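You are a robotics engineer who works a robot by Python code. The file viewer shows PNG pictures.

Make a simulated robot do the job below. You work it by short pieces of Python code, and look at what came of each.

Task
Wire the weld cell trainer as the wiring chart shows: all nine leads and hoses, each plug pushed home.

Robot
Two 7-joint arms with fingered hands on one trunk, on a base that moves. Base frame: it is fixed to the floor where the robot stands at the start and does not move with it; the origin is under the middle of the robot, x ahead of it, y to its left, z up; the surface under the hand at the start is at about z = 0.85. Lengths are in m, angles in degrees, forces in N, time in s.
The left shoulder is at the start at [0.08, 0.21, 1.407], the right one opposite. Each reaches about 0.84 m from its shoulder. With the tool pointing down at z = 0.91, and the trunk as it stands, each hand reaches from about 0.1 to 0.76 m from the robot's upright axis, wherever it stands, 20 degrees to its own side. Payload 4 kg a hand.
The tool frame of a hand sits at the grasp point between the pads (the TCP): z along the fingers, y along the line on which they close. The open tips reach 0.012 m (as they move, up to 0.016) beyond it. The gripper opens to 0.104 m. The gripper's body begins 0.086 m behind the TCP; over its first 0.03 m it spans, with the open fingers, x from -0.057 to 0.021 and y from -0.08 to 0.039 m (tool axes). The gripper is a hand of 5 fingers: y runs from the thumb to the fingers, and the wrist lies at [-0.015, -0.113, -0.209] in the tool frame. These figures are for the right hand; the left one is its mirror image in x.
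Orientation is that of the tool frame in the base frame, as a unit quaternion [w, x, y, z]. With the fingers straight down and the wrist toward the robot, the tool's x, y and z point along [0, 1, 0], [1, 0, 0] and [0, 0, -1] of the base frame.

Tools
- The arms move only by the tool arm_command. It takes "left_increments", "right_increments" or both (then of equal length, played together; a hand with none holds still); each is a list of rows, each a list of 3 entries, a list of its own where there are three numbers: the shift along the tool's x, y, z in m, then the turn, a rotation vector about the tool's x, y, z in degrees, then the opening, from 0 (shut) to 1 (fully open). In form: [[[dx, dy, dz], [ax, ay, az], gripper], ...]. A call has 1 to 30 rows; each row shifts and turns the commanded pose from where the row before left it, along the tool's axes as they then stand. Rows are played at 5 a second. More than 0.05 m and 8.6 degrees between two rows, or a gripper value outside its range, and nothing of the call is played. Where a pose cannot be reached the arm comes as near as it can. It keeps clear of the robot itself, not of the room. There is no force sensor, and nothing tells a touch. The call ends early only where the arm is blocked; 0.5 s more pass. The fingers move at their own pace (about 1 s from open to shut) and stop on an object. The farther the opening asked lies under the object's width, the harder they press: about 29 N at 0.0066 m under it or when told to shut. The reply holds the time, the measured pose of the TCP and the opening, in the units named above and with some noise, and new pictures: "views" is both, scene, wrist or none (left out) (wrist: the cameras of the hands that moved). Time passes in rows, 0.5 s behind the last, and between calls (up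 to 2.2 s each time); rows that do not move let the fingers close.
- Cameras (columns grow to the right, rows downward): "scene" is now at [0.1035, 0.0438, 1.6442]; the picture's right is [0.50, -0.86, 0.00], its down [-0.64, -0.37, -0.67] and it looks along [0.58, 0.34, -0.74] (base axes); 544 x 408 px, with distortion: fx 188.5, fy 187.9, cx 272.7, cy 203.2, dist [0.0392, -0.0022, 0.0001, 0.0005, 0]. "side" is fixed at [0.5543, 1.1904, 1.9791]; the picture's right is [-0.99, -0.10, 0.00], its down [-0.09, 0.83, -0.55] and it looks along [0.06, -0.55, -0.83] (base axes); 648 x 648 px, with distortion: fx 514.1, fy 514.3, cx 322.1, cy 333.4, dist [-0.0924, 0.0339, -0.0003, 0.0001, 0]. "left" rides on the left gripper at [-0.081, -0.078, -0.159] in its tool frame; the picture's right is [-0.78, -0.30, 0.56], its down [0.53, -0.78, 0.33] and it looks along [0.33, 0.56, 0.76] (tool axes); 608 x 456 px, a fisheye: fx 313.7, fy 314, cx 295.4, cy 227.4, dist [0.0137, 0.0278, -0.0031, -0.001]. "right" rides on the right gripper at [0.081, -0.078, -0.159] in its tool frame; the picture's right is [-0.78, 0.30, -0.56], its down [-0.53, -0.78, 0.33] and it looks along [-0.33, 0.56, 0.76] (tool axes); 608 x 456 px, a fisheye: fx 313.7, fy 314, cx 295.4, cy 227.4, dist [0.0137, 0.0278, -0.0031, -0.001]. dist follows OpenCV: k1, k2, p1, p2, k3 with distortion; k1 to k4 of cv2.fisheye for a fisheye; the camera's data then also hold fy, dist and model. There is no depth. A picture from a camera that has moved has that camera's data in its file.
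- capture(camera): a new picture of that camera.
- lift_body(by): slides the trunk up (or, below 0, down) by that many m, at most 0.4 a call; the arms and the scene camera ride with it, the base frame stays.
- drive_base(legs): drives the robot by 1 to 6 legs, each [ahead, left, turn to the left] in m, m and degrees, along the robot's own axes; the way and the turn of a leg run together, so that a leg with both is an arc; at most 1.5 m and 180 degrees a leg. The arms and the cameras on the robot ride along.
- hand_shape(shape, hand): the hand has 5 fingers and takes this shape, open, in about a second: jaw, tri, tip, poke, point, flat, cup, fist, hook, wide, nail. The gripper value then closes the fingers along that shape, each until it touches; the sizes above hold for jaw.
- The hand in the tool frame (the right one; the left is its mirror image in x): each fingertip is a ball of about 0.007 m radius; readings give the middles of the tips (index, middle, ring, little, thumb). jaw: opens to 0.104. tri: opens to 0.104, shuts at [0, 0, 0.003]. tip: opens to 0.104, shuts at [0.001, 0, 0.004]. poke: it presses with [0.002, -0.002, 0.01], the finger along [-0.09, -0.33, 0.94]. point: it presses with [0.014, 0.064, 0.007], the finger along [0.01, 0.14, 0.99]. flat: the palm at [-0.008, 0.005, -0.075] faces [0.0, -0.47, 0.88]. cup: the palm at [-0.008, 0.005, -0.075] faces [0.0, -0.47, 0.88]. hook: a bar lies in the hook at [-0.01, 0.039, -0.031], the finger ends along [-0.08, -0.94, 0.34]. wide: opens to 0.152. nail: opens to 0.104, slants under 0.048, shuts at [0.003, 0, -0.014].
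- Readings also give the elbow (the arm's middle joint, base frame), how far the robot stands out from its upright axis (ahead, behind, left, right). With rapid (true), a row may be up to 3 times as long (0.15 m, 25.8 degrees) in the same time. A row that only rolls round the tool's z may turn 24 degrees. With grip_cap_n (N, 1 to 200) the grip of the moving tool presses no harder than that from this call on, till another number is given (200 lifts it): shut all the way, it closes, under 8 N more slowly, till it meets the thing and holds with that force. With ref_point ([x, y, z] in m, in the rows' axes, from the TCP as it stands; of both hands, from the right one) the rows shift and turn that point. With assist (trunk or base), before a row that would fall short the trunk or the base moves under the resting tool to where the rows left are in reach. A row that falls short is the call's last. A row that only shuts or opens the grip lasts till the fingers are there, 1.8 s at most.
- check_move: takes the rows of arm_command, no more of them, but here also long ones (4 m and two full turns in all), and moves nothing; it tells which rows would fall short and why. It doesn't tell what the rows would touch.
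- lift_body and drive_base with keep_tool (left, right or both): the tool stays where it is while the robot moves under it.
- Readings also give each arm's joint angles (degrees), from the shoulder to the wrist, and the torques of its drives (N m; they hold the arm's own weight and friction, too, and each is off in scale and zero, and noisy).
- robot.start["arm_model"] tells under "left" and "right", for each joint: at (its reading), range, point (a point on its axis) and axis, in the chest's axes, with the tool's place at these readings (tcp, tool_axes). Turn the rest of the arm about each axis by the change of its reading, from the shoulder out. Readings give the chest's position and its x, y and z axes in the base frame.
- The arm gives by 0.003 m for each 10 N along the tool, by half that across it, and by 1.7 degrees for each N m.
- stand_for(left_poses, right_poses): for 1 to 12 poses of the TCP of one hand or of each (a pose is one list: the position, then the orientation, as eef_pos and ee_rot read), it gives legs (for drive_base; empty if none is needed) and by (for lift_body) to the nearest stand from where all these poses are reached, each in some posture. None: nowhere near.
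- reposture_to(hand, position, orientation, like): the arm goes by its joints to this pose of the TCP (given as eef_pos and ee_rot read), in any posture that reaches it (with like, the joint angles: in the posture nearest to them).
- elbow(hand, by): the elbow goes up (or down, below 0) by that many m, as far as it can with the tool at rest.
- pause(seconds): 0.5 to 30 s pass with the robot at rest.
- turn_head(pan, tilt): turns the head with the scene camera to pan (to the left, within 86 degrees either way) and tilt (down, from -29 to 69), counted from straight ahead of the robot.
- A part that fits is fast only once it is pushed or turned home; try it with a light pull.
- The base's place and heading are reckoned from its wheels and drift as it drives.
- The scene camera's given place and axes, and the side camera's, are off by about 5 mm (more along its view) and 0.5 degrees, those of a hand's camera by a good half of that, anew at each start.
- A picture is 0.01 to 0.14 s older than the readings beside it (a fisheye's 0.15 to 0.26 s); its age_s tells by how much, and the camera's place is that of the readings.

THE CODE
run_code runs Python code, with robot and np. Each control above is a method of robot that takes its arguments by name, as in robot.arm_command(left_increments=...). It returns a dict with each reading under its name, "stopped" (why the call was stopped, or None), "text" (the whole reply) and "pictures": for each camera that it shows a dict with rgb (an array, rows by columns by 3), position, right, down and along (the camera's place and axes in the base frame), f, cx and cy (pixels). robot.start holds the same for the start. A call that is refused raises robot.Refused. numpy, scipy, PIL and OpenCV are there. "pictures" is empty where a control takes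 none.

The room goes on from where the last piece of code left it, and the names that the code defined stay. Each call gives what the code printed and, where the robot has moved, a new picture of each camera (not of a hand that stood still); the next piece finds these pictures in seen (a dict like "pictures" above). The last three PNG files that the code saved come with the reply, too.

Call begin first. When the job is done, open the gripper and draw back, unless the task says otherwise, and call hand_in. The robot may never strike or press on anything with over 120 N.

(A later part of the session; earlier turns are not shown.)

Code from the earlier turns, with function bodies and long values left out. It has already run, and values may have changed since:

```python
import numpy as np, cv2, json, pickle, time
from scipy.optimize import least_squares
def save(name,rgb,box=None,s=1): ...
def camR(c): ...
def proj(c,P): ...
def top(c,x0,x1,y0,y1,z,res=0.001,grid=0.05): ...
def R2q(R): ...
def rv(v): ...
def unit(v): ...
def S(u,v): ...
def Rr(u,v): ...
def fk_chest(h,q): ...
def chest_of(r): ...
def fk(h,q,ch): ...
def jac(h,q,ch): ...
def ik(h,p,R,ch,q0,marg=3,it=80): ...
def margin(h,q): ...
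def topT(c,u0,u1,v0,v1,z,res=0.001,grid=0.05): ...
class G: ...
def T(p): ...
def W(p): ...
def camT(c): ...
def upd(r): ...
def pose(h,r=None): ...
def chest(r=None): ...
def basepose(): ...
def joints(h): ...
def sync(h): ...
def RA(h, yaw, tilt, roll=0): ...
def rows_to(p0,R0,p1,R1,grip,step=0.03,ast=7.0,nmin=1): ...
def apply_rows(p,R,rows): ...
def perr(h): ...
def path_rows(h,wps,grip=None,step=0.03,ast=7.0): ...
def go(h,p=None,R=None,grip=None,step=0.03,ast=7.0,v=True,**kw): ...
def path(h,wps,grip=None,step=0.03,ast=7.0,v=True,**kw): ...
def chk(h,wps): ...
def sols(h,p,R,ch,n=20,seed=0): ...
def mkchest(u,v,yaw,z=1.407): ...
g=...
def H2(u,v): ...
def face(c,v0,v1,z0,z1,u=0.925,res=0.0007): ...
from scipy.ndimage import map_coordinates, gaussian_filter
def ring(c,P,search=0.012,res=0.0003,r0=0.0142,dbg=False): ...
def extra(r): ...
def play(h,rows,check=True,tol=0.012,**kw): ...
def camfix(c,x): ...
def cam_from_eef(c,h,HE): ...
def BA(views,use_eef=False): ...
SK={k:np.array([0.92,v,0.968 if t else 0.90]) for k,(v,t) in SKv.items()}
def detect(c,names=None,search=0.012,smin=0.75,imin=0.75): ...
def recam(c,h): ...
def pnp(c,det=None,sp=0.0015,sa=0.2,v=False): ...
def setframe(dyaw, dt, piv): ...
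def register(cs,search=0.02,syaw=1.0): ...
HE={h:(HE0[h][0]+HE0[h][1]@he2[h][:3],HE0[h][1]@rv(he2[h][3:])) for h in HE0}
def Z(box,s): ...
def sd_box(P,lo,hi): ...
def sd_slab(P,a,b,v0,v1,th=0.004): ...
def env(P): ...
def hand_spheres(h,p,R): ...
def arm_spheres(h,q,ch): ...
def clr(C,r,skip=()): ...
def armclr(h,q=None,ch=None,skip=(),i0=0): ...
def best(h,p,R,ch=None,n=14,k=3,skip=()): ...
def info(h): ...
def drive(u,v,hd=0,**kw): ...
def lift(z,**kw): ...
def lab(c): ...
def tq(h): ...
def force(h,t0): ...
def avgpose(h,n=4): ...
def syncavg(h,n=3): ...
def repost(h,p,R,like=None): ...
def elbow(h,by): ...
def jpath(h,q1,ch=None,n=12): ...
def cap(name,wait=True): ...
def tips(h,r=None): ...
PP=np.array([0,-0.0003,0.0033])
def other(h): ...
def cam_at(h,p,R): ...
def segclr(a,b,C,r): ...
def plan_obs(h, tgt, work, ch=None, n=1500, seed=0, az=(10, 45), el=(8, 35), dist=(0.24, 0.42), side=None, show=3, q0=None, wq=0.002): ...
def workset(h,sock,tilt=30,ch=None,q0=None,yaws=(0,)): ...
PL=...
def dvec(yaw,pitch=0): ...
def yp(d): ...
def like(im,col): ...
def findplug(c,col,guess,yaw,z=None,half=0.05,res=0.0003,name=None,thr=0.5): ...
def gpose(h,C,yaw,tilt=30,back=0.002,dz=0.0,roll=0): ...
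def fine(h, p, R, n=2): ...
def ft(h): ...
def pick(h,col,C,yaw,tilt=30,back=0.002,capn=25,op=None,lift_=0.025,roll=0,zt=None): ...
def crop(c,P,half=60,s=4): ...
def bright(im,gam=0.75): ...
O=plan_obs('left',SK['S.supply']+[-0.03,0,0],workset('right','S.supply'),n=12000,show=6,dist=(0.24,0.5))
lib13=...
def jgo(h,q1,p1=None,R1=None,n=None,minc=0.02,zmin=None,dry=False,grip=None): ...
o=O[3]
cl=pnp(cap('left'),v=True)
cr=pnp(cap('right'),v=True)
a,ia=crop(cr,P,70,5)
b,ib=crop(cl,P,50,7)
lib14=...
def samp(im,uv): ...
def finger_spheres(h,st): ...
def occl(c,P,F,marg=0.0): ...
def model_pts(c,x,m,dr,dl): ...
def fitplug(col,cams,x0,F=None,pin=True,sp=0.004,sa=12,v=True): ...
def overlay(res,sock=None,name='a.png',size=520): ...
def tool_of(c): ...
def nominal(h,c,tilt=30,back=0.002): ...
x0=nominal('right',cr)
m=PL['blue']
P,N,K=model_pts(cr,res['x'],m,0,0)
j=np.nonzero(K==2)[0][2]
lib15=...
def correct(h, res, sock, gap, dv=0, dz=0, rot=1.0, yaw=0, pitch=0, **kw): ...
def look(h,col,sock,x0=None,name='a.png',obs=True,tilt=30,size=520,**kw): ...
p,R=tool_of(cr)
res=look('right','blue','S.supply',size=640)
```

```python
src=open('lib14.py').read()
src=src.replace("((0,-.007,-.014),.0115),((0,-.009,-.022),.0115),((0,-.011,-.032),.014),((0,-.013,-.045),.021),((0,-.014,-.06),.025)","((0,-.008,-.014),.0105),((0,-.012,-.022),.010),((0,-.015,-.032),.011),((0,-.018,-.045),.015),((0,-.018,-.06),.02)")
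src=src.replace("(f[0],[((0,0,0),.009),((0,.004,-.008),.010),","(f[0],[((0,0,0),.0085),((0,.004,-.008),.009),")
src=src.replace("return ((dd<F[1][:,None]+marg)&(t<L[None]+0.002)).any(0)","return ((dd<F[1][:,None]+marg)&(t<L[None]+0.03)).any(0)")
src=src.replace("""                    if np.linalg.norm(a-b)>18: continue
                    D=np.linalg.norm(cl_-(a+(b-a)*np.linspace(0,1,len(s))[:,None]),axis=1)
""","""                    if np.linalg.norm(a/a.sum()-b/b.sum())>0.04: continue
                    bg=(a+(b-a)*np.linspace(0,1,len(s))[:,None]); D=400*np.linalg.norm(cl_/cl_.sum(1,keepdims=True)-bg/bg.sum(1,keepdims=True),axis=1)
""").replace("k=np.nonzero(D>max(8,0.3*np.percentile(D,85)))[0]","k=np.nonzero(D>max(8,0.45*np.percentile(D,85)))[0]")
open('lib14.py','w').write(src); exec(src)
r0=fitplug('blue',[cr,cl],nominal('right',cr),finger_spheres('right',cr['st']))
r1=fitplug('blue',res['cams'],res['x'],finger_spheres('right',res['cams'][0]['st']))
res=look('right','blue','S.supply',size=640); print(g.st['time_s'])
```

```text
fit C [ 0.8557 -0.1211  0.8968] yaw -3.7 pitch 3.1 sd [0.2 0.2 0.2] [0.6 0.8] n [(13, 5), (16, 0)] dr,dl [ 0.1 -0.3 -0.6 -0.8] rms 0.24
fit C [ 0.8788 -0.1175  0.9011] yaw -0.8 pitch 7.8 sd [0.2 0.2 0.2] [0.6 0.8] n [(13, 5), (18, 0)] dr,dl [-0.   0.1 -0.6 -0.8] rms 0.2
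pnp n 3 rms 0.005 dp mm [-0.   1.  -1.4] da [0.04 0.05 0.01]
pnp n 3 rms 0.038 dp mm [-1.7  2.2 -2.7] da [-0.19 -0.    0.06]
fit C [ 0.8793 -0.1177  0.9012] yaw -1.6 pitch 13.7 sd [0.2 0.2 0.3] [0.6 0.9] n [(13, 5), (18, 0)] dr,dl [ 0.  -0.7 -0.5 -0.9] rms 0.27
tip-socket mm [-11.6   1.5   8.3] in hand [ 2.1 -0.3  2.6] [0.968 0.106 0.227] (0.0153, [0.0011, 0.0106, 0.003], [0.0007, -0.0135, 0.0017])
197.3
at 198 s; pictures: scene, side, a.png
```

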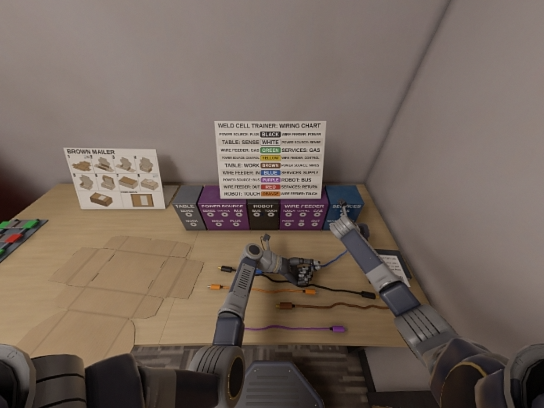

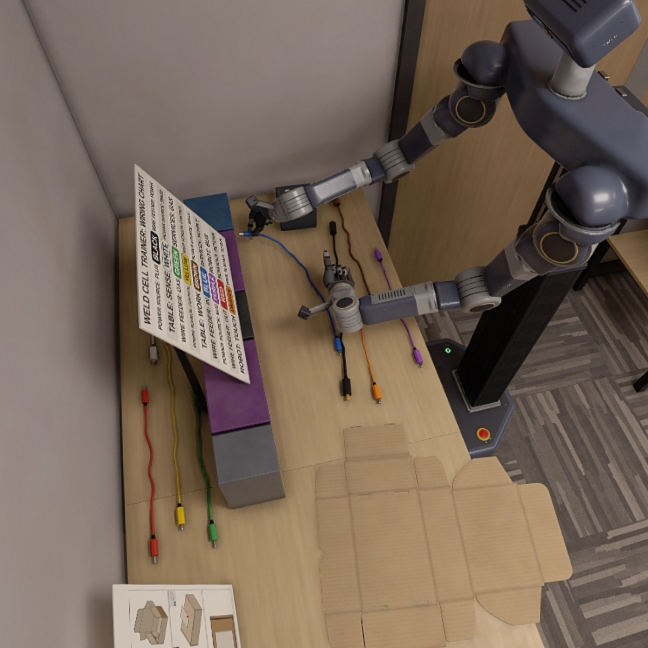

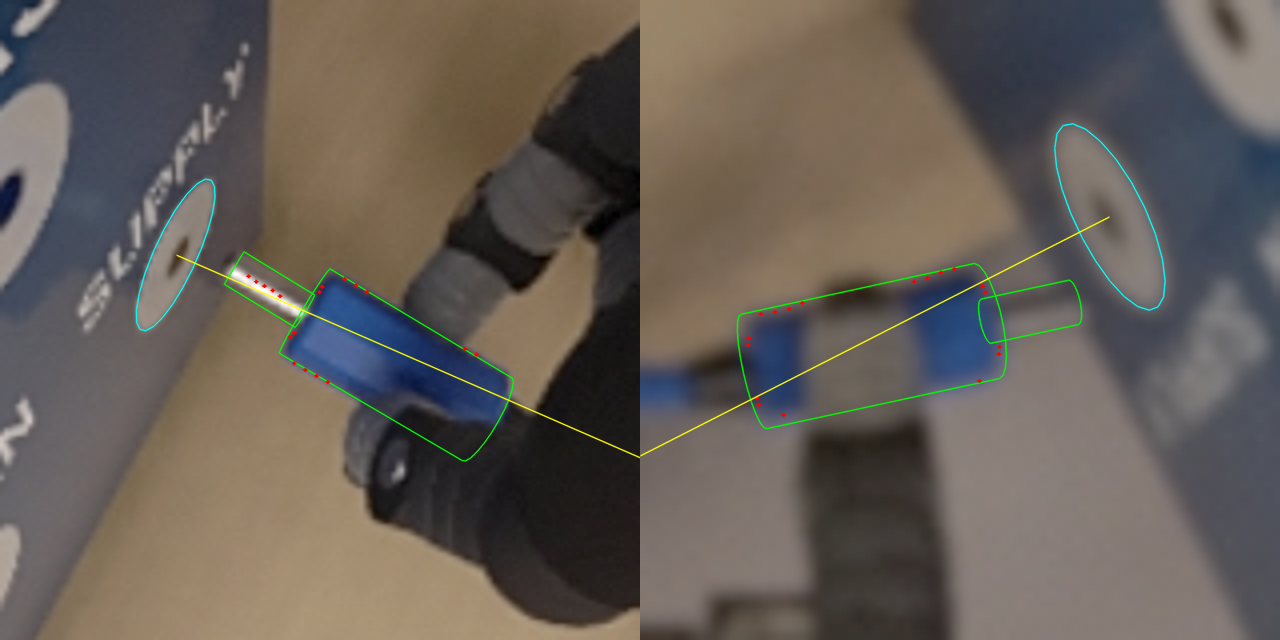

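```python
go('right',grip=0.0,grip_cap_n=200)
for i in range(4):
    res=look('right','blue','S.supply',size=520,v=False); print(g.st['time_s'],res['x'][3:])
    robot.pause(seconds=1.0)
```

```text
right p [ 0.875  -0.1198  0.907 ] err [-1.   0.1  0.8] [-0.1  0.   0.1] w 0.0152 q [ 37.  37. -62.  65. -12. -73. 120.] elb [ 0.47 -0.11  1.1 ] clr (0.052, 'boxes', 15)
pnp n 3 rms 0.004 dp mm [-0.1  1.  -1.4] da [0.03 0.04 0.01]
pnp n 3 rms 0.031 dp mm [-1.8  2.3 -2.4] da [-0.15  0.02  0.08]
tip-socket mm [-11.1   1.    9.8] in hand [ 2.8 -0.   3.1] [0.978 0.115 0.173] (0.0153, [0.0029, 0.011, 0.0031], [0.002, -0.013, 0.0018])
201.2 [-2.2247 16.8059]
pnp n 3 rms 0.005 dp mm [-0.1  1.1 -1.5] da [0.   0.04 0.05]
pnp n 3 rms 0.024 dp mm [-1.9  2.5 -2.2] da [-0.14  0.06  0.08]
tip-socket mm [-11.1   1.    9.8] in hand [ 2.8 -0.   3.1] [0.978 0.115 0.173] (0.0001, [0.004, -0.0106, -0.0032], [-0.0056, 0.0071, -0.001])
204.0 [-2.1845 16.8074]
pnp n 3 rms 0.005 dp mm [-0.1  1.2 -1.4] da [-0.01  0.04  0.02]
pnp n 4 rms 0.044 dp mm [-1.   1.9 -3.5] da [-0.35 -0.03 -0.02]
tip-socket mm [-11.1   1.    9.9] in hand [ 2.8 -0.   3.1] [0.978 0.115 0.173] (0.0001, [0.0057, -0.0129, -0.0039], [-0.0058, 0.01, -0.0041])
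205.5 [-2.204  16.8105]
pnp n 3 rms 0.005 dp mm [-0.1  1.1 -1.5] da [0.01 0.04 0.04]
pnp n 3 rms 0.044 dp mm [-1.6  2.2 -2.8] da [-0.22 -0.01  0.06]
tip-socket mm [-11.1   1.    9.8] in hand [ 2.8 -0.   3.1] [0.978 0.115 0.173] (0.0001, [0.0057, -0.0129, -0.0039], [-0.0058, 0.01, -0.0041])
207.0 [-2.1928 16.81  ]
at 208 s; pictures: scene, right, side, a.png
```

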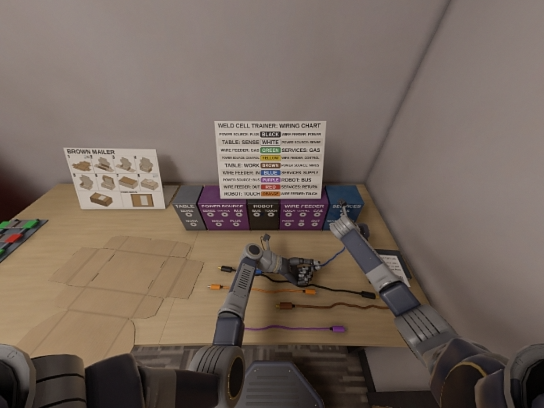

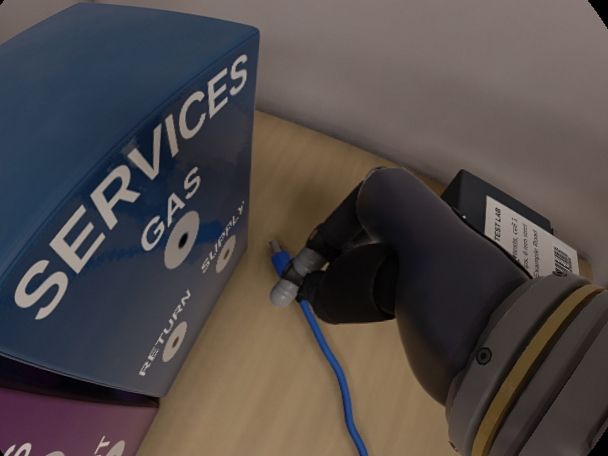

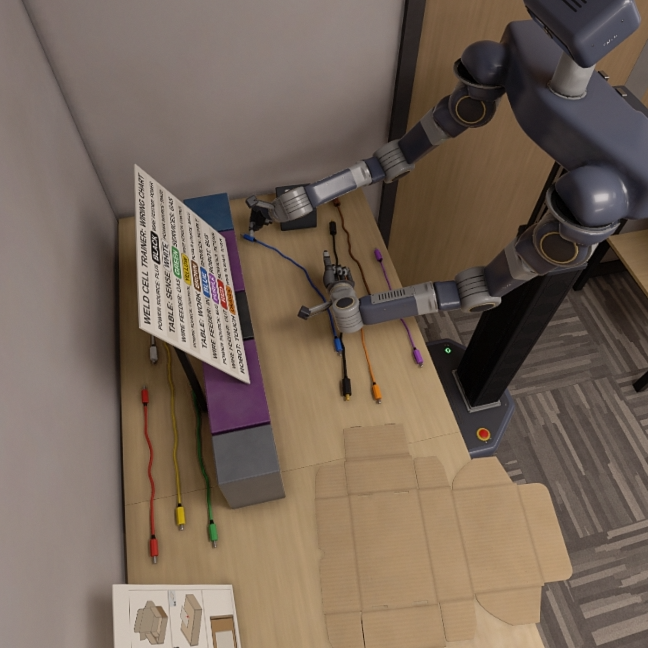

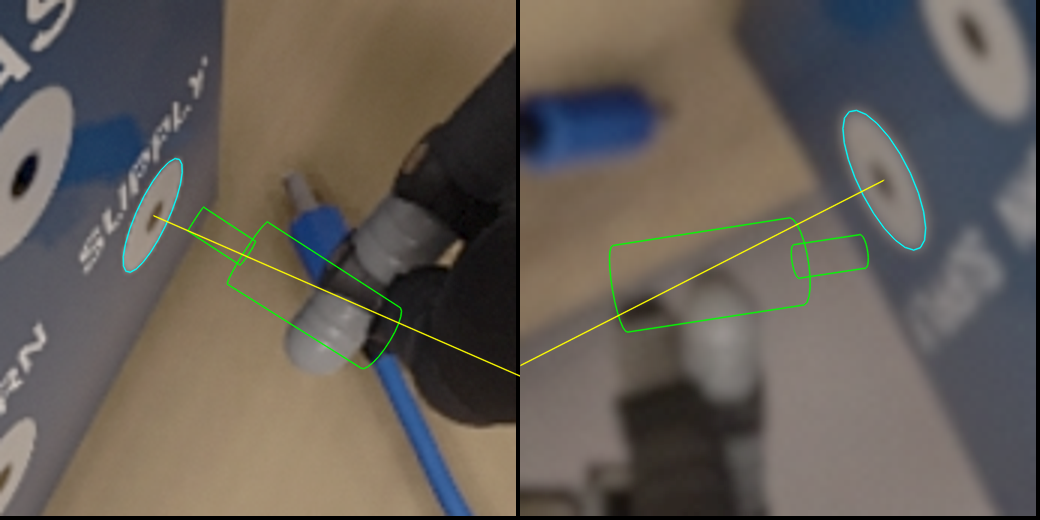

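```python
go('right',grip=0.3,grip_cap_n=15)
go('right',[0.80,-0.08,0.94],RA('right',-10,25))
c=pnp(cap('right'),v=True)
save('a.png',top(c,0.72,0.92,-0.18,0.06,0.856,0.0003,0.02))
fp=findplug(c,'blue',[0.87,-0.115],-35)
```

```text
right p [ 0.875  -0.1198  0.9071] err [-1.   0.1  0.9] [-0.1  0.   0.1] w 0.0331 q [ 37.  37. -62.  65. -12. -73. 120.] elb [ 0.47 -0.11  1.1 ] clr (0.052, 'boxes', 15)
right p [ 0.799  -0.0804  0.9378] err [-1.  -0.4 -2.2] [ 0.  -0.1  0.2] w 0.0333 q [ 35.  31. -62.  80. -17. -98. 128.] elb [ 0.45 -0.09  1.08] clr (0.11, 'boxes', 15)
pnp n 5 rms 0.026 dp mm [ 0.1 -0.4  1. ] da [-0.01  0.11  0.12]
blue at [ 0.882  -0.1474  0.8574] yaw -42.2 len 38.2 wid 15.6
at 211 s; pictures: scene, right, side, a.png
```

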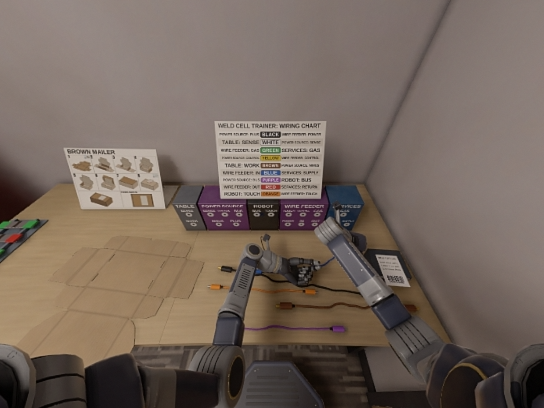

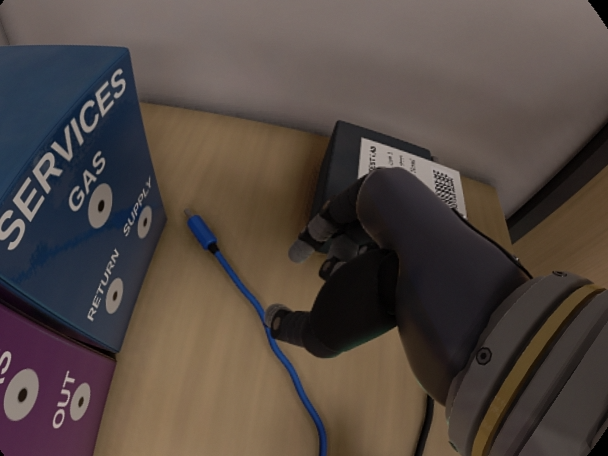

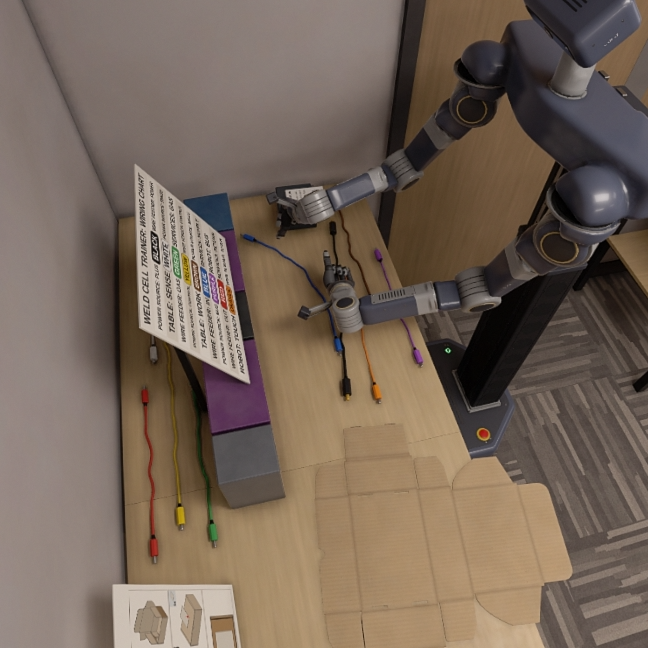

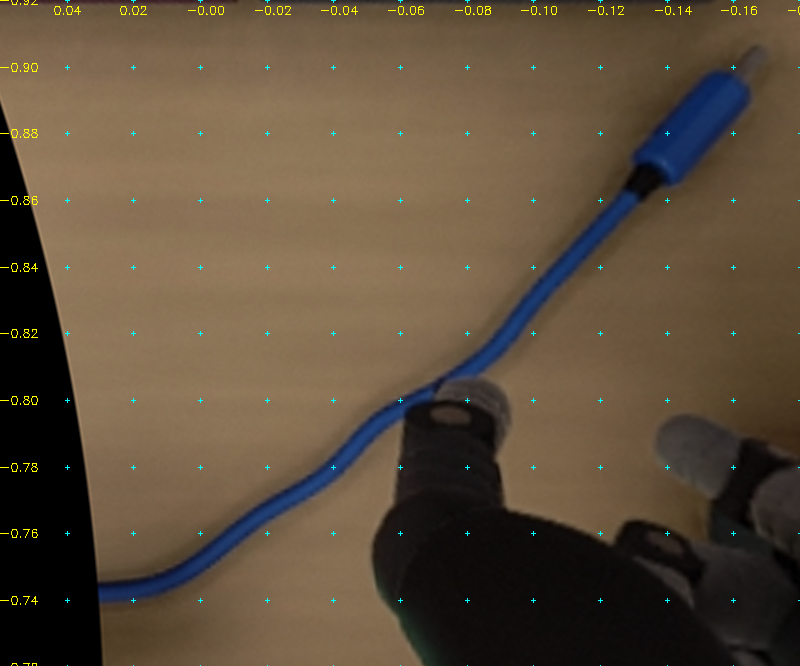

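```python
h='right'
go(h,*gpose(h,[0.826,-0.097,0.875],-28,30,0),grip=0.2)
go(h,*gpose(h,[0.826,-0.097,0.863],-28,30,0),v=False); t0=tq(h)
for z in [0.861,0.8595,0.858,0.857,0.856]:
    go(h,*gpose(h,[0.826,-0.097,z],-28,30,0),v=False); F=force(h,t0); print(z,F.round(1),tips(h)[[0,4],2])
    if F[2]<-4: break
go(h,grip=0.0,grip_cap_n=8); print(ft(h))
c=cap('left'); save('b.png',bright(c['rgb'][::-1,::-1]),(40,200,300,400),3)
go(h,*gpose(h,[0.765,-0.04,z+0.001],-12,30,0),step=0.01,ast=3)
go(h,grip=0.25); go(h,*gpose(h,[0.765,-0.05,0.91],-10,25,0))
c=pnp(cap('right'),v=True)
fp=findplug(c,'blue',[0.82,-0.07],-25,name='a.png')
```

```text
right p [ 0.8238 -0.0958  0.8764] err [-0.6  0.6 -1.5] [ 0.1  0.1 -0.1] w 0.0214 q [ 19.  37. -53.  53. -15. -93. 153.] elb [ 0.5  -0.06  1.09] clr (0.043, 'boxes', 15)
0.861 [ 0.2 -0.2 -0.1] [0.8602 0.8614]
0.8595 [ 0.7 -0.2 -1.5] [0.86   0.8612]
0.858 [ 0.7 -0.2 -5.3] [0.8586 0.8608]
right p [ 0.8249 -0.0942  0.8623] err [0.5 2.3 1.4] [ 0.2 -0.2  0.3] w 0.0056 q [ 18.  37. -54.  50. -14. -91. 155.] elb [ 0.5  -0.06  1.09] clr (0.041, 'boxes', 15)
(0.0056, [0.0012, 0.0099, 0.0032], [0.001, -0.0129, 0.0042])
right hand would fall short: row 6, 7, 8, 9 (row 6: the arm would meet the other arm; short by 0.009 m and 2.0 degrees; the last pose is in reach with the trunk moved by -0.05 m; with assist the robot looks for a place from which the rows are in reach)
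right fingertips at the last pose, as now bent (base frame): [[0.742, 0.209, 0.859], [0.706, 0.213, 0.897], [0.688, 0.213, 0.896], [0.675, 0.213, 0.896], [0.739, 0.221, 0.858]]
Traceback (most recent call last):
  File "code44", line 10, in <module>
    go(h,*gpose(h,[0.765,-0.04,z+0.001],-12,30,0),step=0.01,ast=3)
    ~~^^^^^^^^^^^^^^^^^^^^^^^^^^^^^^^^^^^^^^^^^^^^^^^^^^^^^^^^^^^^
RuntimeError: not in reach
at 216 s; pictures: scene, right, side, b.png
```

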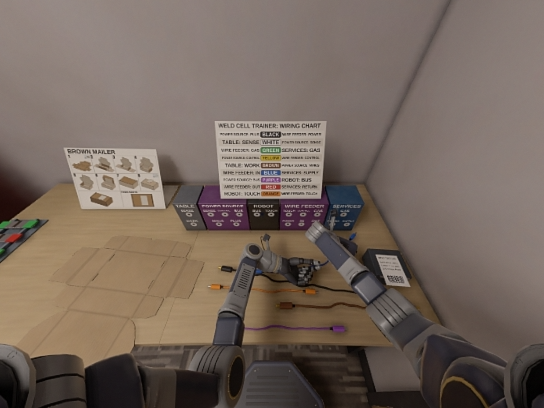

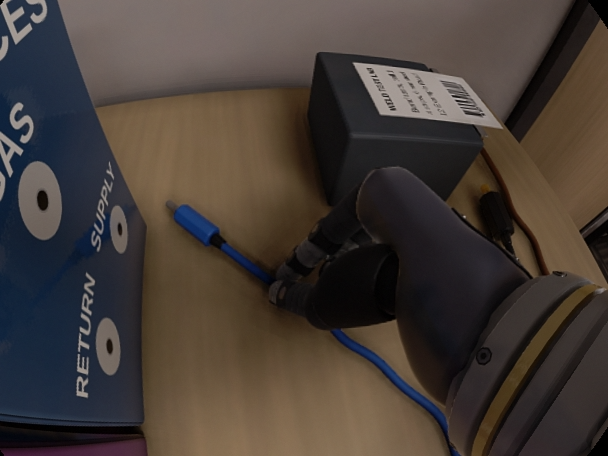

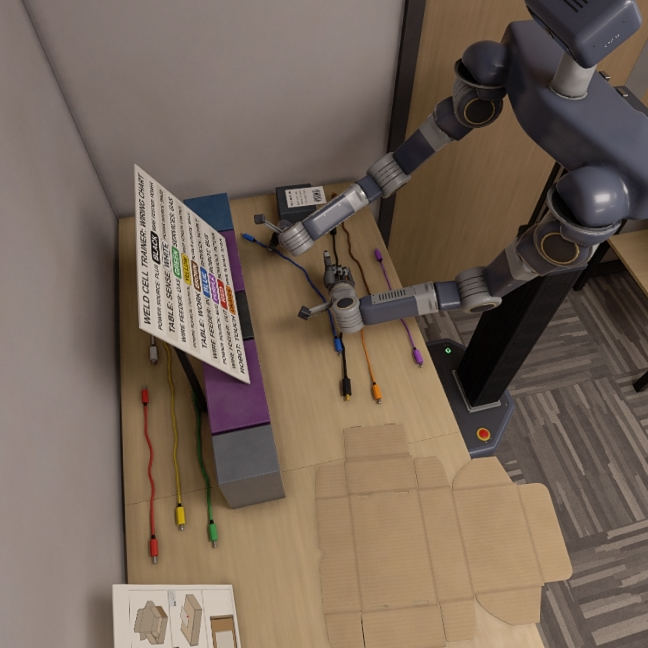

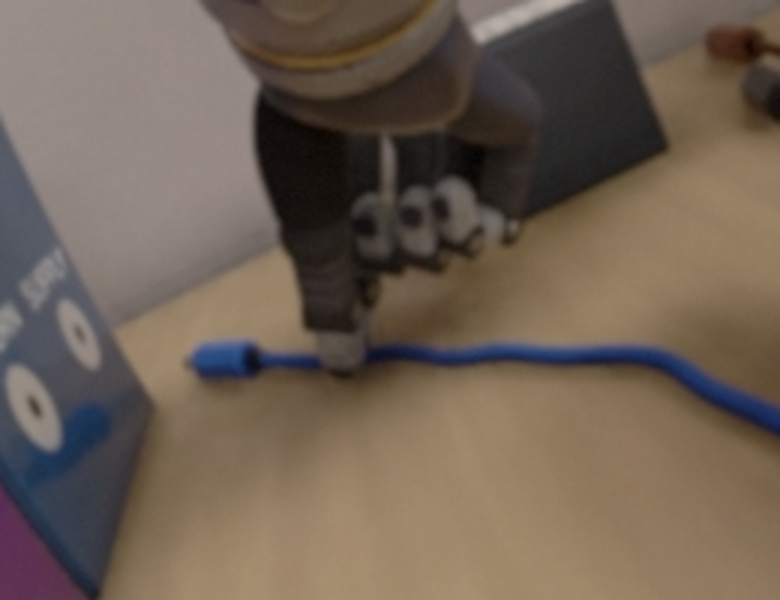

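```python
go('left',g.cmd['left'][0]+[0,0.09,0.01])
go(h,*gpose(h,[0.826,-0.097,0.8595],-28,30,0)); robot.pause(seconds=1); c=cap(h); print(ft(h))
go(h,*gpose(h,[0.765,-0.04,0.8595],-12,30,0),step=0.01,ast=3); print(ft(h))
go(h,grip=0.25); go(h,*gpose(h,[0.765,-0.05,0.91],-10,25,0))
c=pnp(cap('right'),v=True)
fp=findplug(c,'blue',[0.82,-0.07],-25,name='a.png')
```

```text
left p [0.6951 0.1516 0.9594] err [ 0.  -1.9  1.2] [-0.1 -0.2  0. ] w 0.0087 q [-42.  20.  51.  65.  51. -95.  85.] elb [0.4  0.36 1.05] clr (0.083, 'table', 12)
right p [ 0.8239 -0.0963  0.8619] err [-0.5  0.2 -0.5] [0.1 0.2 0.1] w 0.0001 q [ 18.  37. -54.  50. -14. -91. 155.] elb [ 0.5  -0.06  1.09] clr (0.038, 'boxes', 15)
(0.0001, [0.0018, 0.0041, 0.0042], [0.0023, -0.0068, 0.0032])
right p [ 0.762  -0.0402  0.8642] err [-1.3 -0.3  1.8] [-0.2 -0.4 -0.2] w 0.0001 q [ 34.  20. -67.  74. -28. -91. 145.] elb [ 0.41 -0.05  1.06] clr (0.076, 'table', 12)
(0.0001, [0.0023, 0.0033, 0.0047], [0.0016, -0.004, 0.0042])
right p [ 0.7605 -0.0406  0.8628] err [-2.9 -0.7  0.4] [-0.1 -0.1  0.2] w 0.029 q [ 34.  20. -68.  75. -28. -90. 144.] elb [ 0.41 -0.05  1.05] clr (0.075, 'table', 12)
right p [ 0.7634 -0.0506  0.9128] err [-0.2 -0.6 -0.2] [-0.   0.1  0. ] w 0.0266 q [ 36.  23. -64.  83. -23. -98. 132.] elb [ 0.42 -0.06  1.06] clr (0.123, 'boxes', 15)
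pnp n 4 rms 0.036 dp mm [ 1.5 -1.1  0. ] da [-0.06  0.02  0.13]
blue at [ 0.8215 -0.0986  0.8574] yaw -1.8 len 36.5 wid 17.2
at 224 s; pictures: scene, right, left, side, a.png
```

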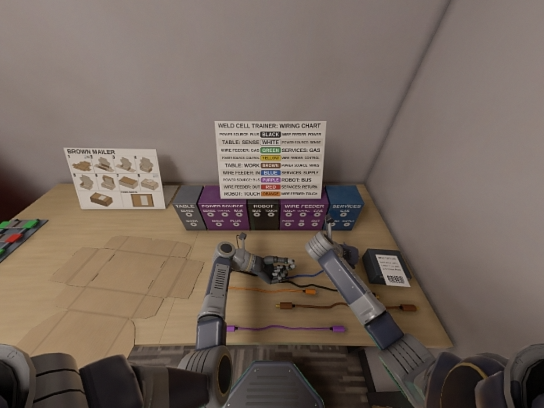

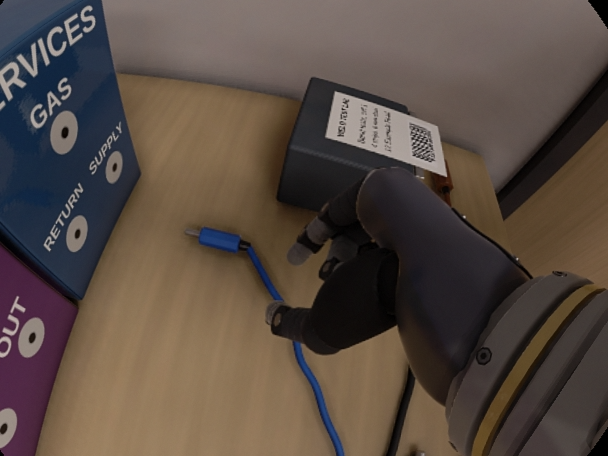

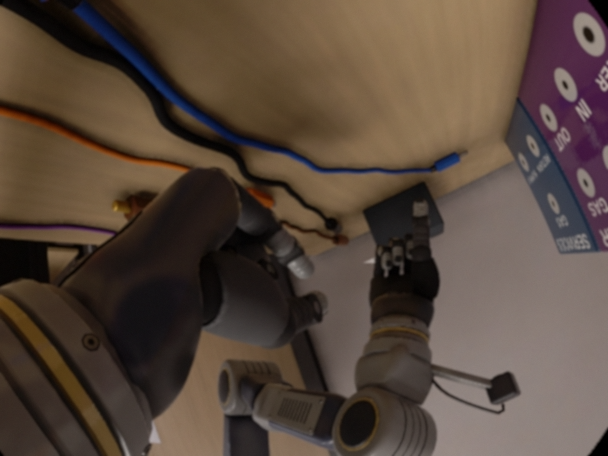

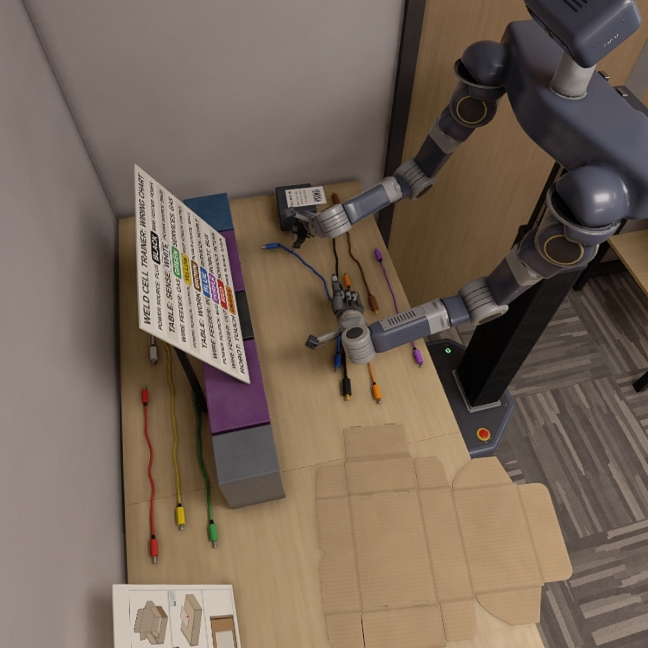

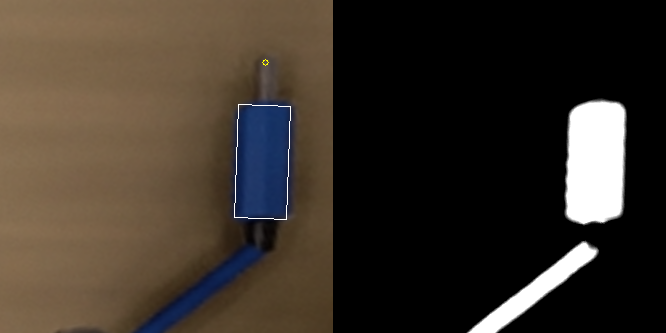

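```python
go(h,*gpose(h,[0.80,-0.06,0.93],-2,18,0))
upd(robot.hand_shape(shape='nail',hand=h)); g.grip[h]=1.0
go(h,grip=0.27); print(ft(h))
PP=np.array([0.003,-0.001,-0.0138])
C=fp[0].copy(); yaw=fp[1]
fine(h,*gpose(h,[C[0],C[1],0.88],yaw,18,0.002)); go(h,*gpose(h,[C[0],C[1],0.868],yaw,18,0.002),v=False); go(h,*gpose(h,[C[0],C[1],0.866],yaw,18,0.002),v=False); t0=tq(h)
for z in [0.864,0.862,0.8605,0.859,0.8575,0.856]:
    go(h,*gpose(h,[C[0],C[1],z],yaw,18,0.002),v=False); F=force(h,t0); print(z,F.round(1),tips(h)[[0,4],2])
    if F[2]<-3.5: break
c0=cap(h); l0=cap('left',False)
a,_=crop(c0,C,60,5); b,_=crop(l0,C+[-0.02,0,0.02],50,6); save('a.png',np.hstack([bright(a),bright(b[::-1,::-1])]))
```

```text
right p [ 0.7984 -0.0613  0.9322] err [-0.6 -1.  -1. ] [-0.4  0.1  0.4] w 0.0268 q [ 33.  32. -62.  79. -13. -98. 120.] elb [ 0.46 -0.09  1.08] clr (0.094, 'boxes', 15)
right p [ 0.7982 -0.0617  0.9326] err [-0.8 -1.5 -0.6] [-0.4 -0.1  0.4] w 0.0279 q [ 34.  32. -62.  79. -13. -98. 120.] elb [ 0.46 -0.09  1.08] clr (0.096, 'boxes', 15)
(0.0279, [0.0014, 0.0211, -0.014], [0.0015, -0.0215, -0.0155])
0.864 [ 0.2 -0.2  1. ] [0.8645 0.8654]
0.862 [ 0.4 -0.4 -0.1] [0.8637 0.8646]
0.8605 [0.1 0.1 0.3] [0.862  0.8629]
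0.859 [-0.  -0.2 -0.1] [0.8593 0.8602]
0.8575 [ 0.9  0.  -1.2] [0.8593 0.8602]
0.856 [ 1.4 -0.  -3.7] [0.8604 0.8613]
at 235 s; pictures: scene, right, side, a.png
```

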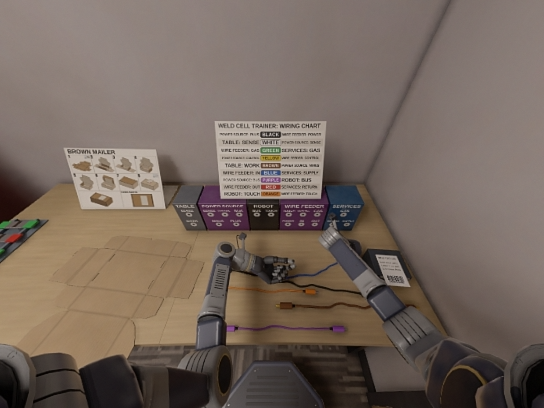

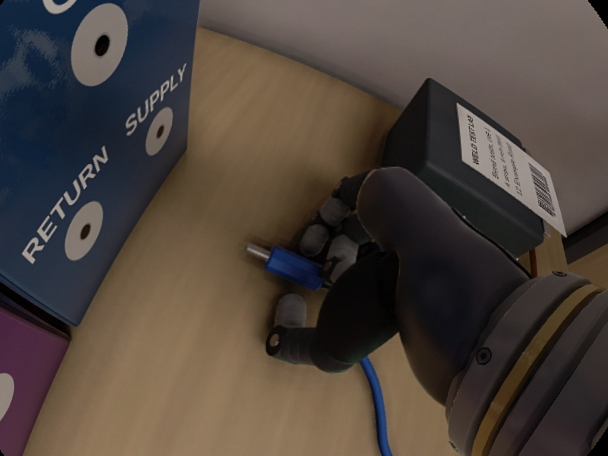

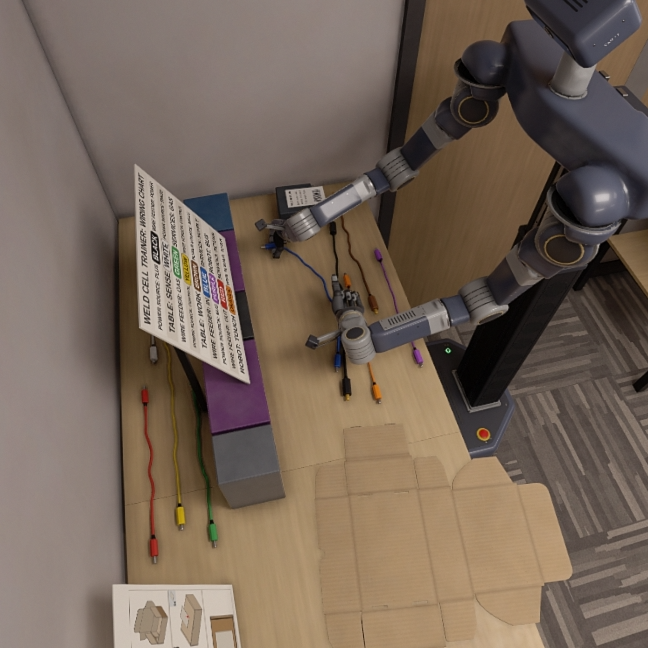

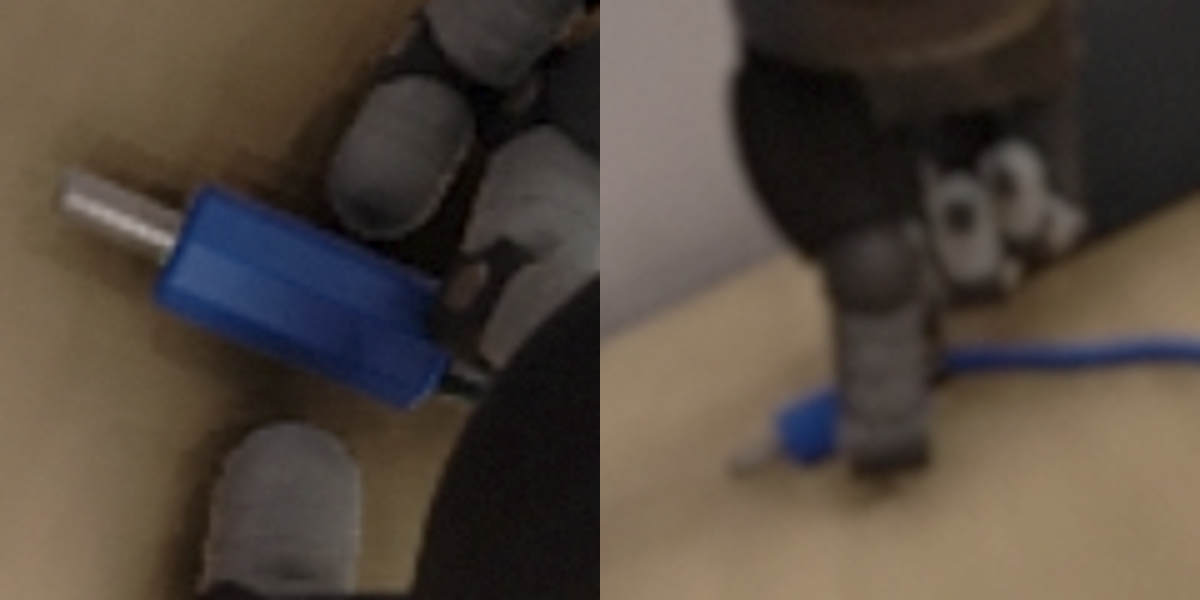

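```python
go(h,*gpose(h,[C[0],C[1],0.857],yaw,18,0.002),v=False)
go(h,grip=0.0,grip_cap_n=10); c1=cap(h); print(ft(h),force(h,t0))
go(h,*gpose(h,[C[0],C[1],0.895],yaw,18,0.002),step=0.008); c2=cap(h); print(ft(h))
robot.pause(seconds=5); c3=cap(h); print(ft(h)); l3=cap('left',False)
a=np.hstack([bright(c['rgb'][210:330,230:350]) for c in [c1,c2,c3]]); save('a.png',a,None,4)
g.inhand=None; res=look(h,'blue','S.supply',tilt=18,name='b.png')
```

```text
right p [ 0.8218 -0.0968  0.8459] err [0.9 2.8 2.9] [0.2 0.  0.1] w 0.012 q [ 32.  33. -61.  59. -12. -80. 124.] elb [ 0.46 -0.09  1.08] clr (0.038, 'boxes', 15)
(0.0119, [0.0031, 0.0137, -0.0135], [0.0013, -0.0127, -0.0158]) [ 0.1976 -0.3598  0.2221]
right p [ 0.821  -0.0989  0.883 ] err [0.1 0.7 2. ] [ 0.3 -0.   0.2] w 0.0119 q [ 34.  33. -60.  67. -12. -86. 120.] elb [ 0.46 -0.09  1.09] clr (0.047, 'boxes', 15)
(0.0119, [0.0031, 0.0137, -0.0135], [0.0013, -0.0127, -0.0158])
(0.0119, [0.0031, 0.0137, -0.0135], [0.0035, -0.0131, -0.0158])
pnp n 4 rms 0.015 dp mm [ 0.9  1.3 -0.7] da [-0.01  0.18  0.01]
pnp n 4 rms 0.031 dp mm [-1.2  0.8 -2. ] da [-0.08  0.03  0.14]
fit C [ 0.8225 -0.0976  0.8952] yaw 1.5 pitch 0.4 sd [0.3 0.2 0.3] [0.7 1.2] n [(16, 5), (14, 0)] dr,dl [ 0.1 -0.1 -0.7 -0.3] rms 0.24
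tip-socket mm [-67.5  23.2  -4.6] in hand [2.  1.2 1.9] [ 0.953 -0.055  0.299] (0.0119, [0.0031, 0.0137, -0.0135], [0.0035, -0.0131, -0.0158])
at 246 s; pictures: scene, right, side, a.png, b.png
```

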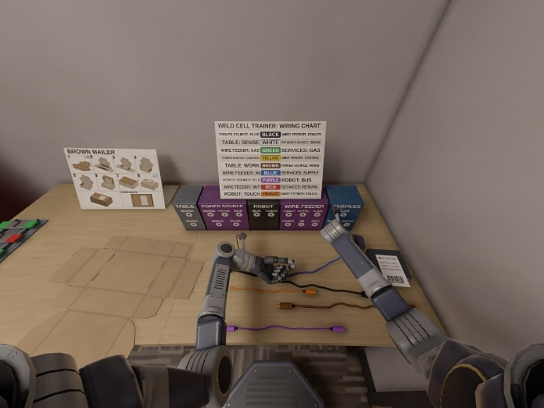

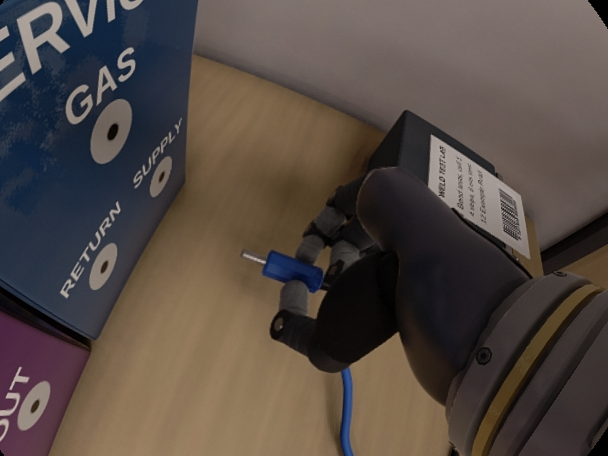

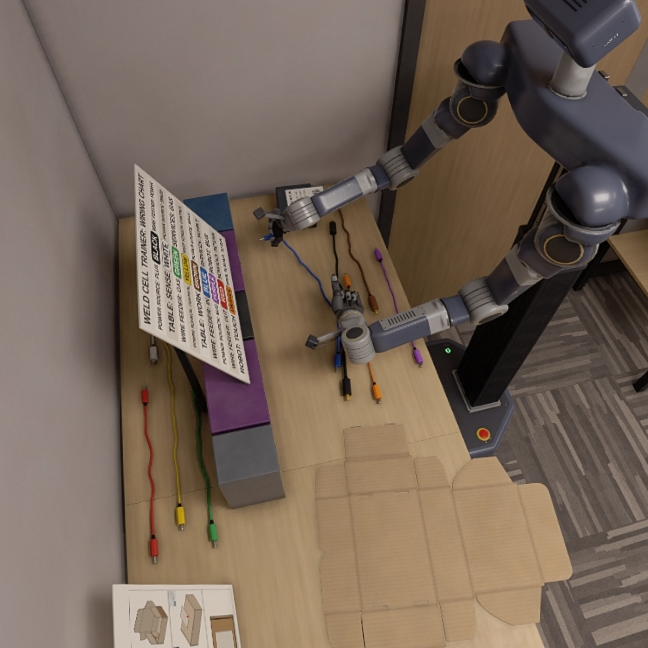

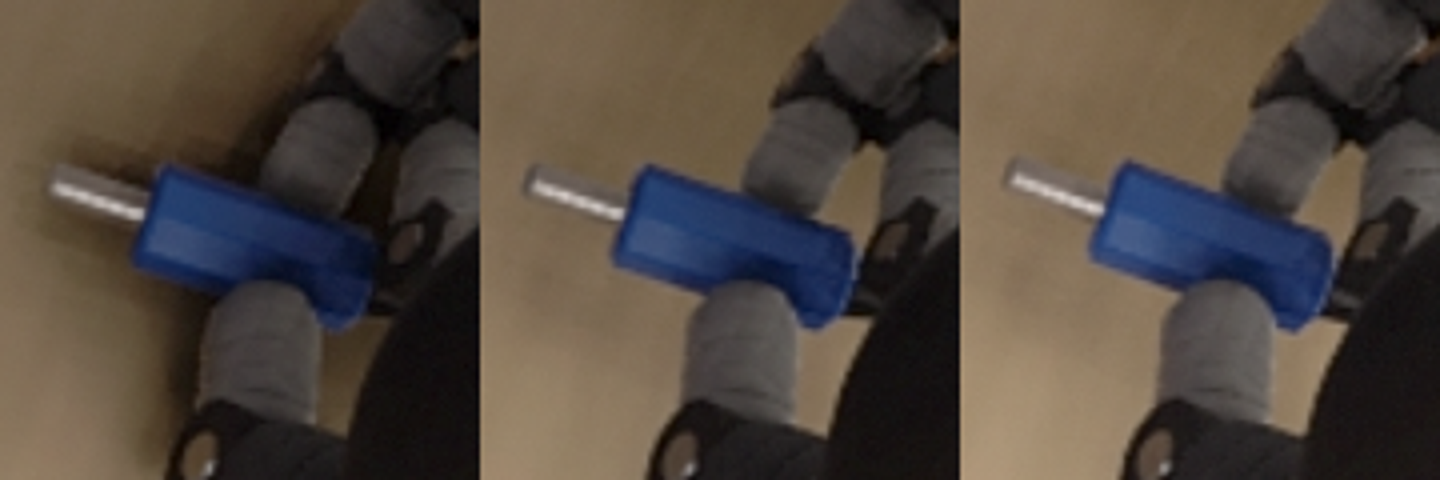

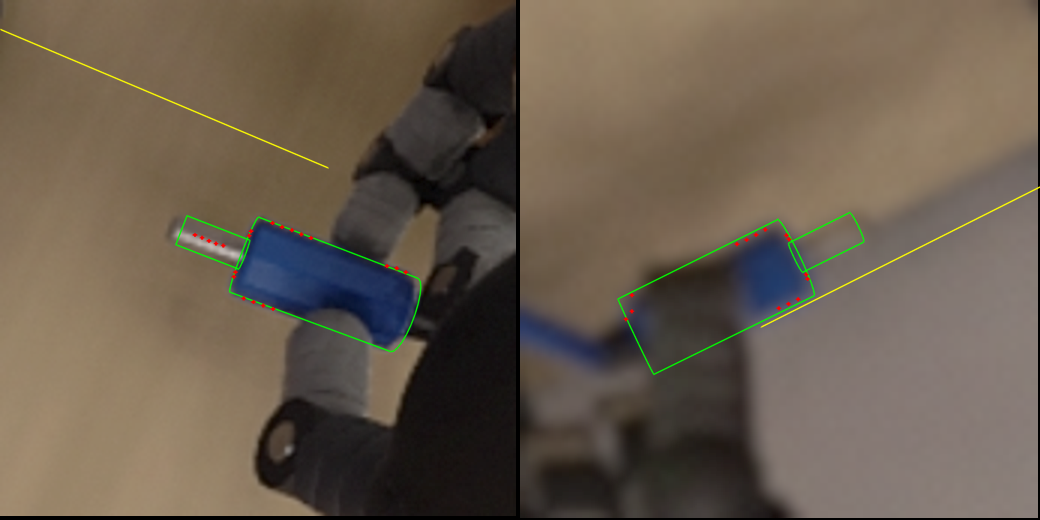

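```python
for k in ['blue','red','green']: PL[k].update(Lp=0.0142,L=0.0338,rp=0.0028)
go('left',g.cmd['left'][0]+[0,-0.08,-0.008],v=False)
correct(h,res,'S.supply',0.016)
res=look(h,'blue','S.supply',name='a.png')
correct(h,res,'S.supply',0.004,rot=0.7)
res=look(h,'blue','S.supply',name='b.png',size=640)
```

```text
correct: turn 1.6 shift [ 51.5 -22.3   4.8]
right p [ 0.8732 -0.1189  0.8866] err [0.8 3.1 0.8] [ 0.4 -0.   0. ] w 0.0119 q [ 26.  43. -55.  51.  -6. -80. 121.] elb [ 0.51 -0.08  1.12] clr (0.011, 'boxes', 15)
pnp n 1 rms 0.0 dp mm [ 0.   0.4 -0.2] da [ 0.01 -0.    0.  ]
pnp n 4 rms 0.035 dp mm [ 0.5  1.4 -1.9] da [-0.21 -0.02  0.03]
fit C [ 0.8747 -0.1188  0.9001] yaw -0.5 pitch 0.6 sd [0.2 0.2 0.3] [0.6 0.9] n [(15, 5), (14, 0)] dr,dl [-0.  -0.6 -0.7 -1. ] rms 0.29
tip-socket mm [-14.2   0.9   0.4] in hand [2.8 0.7 1.2] [ 0.955 -0.048  0.292] (0.0119, [0.0031, 0.0137, -0.0135], [0.0035, -0.0131, -0.0158])
correct: turn 0.6 shift [10.1 -1.1 -0.2]
right p [ 0.8832 -0.1196  0.8863] err [0.7 3.5 0.7] [0.4 0.1 0.1] w 0.0115 q [ 24.  46. -56.  47.  -4. -79. 120.] elb [ 0.53 -0.09  1.12] clr (0.008, 'boxes', 15)
pnp n 3 rms 0.052 dp mm [ 0.6  1.1 -1.9] da [-0.19 -0.04  0.04]
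fit C [ 0.8854 -0.1194  0.8993] yaw -0.5 pitch -0.6 sd [0.2 0.2 0.3] [0.7 1.3] n [(15, 5), (13, 0)] dr,dl [ 0.  -0.5 -0.6 -1. ] rms 0.21
tip-socket mm [-3.5  0.4 -1. ] in hand [2.8 0.6 2. ] [ 0.952 -0.038  0.305] (0.0116, [0.0032, 0.0117, -0.014], [0.003, -0.014, -0.0149])
at 251 s; pictures: scene, right, left, side, a.png, b.png
```

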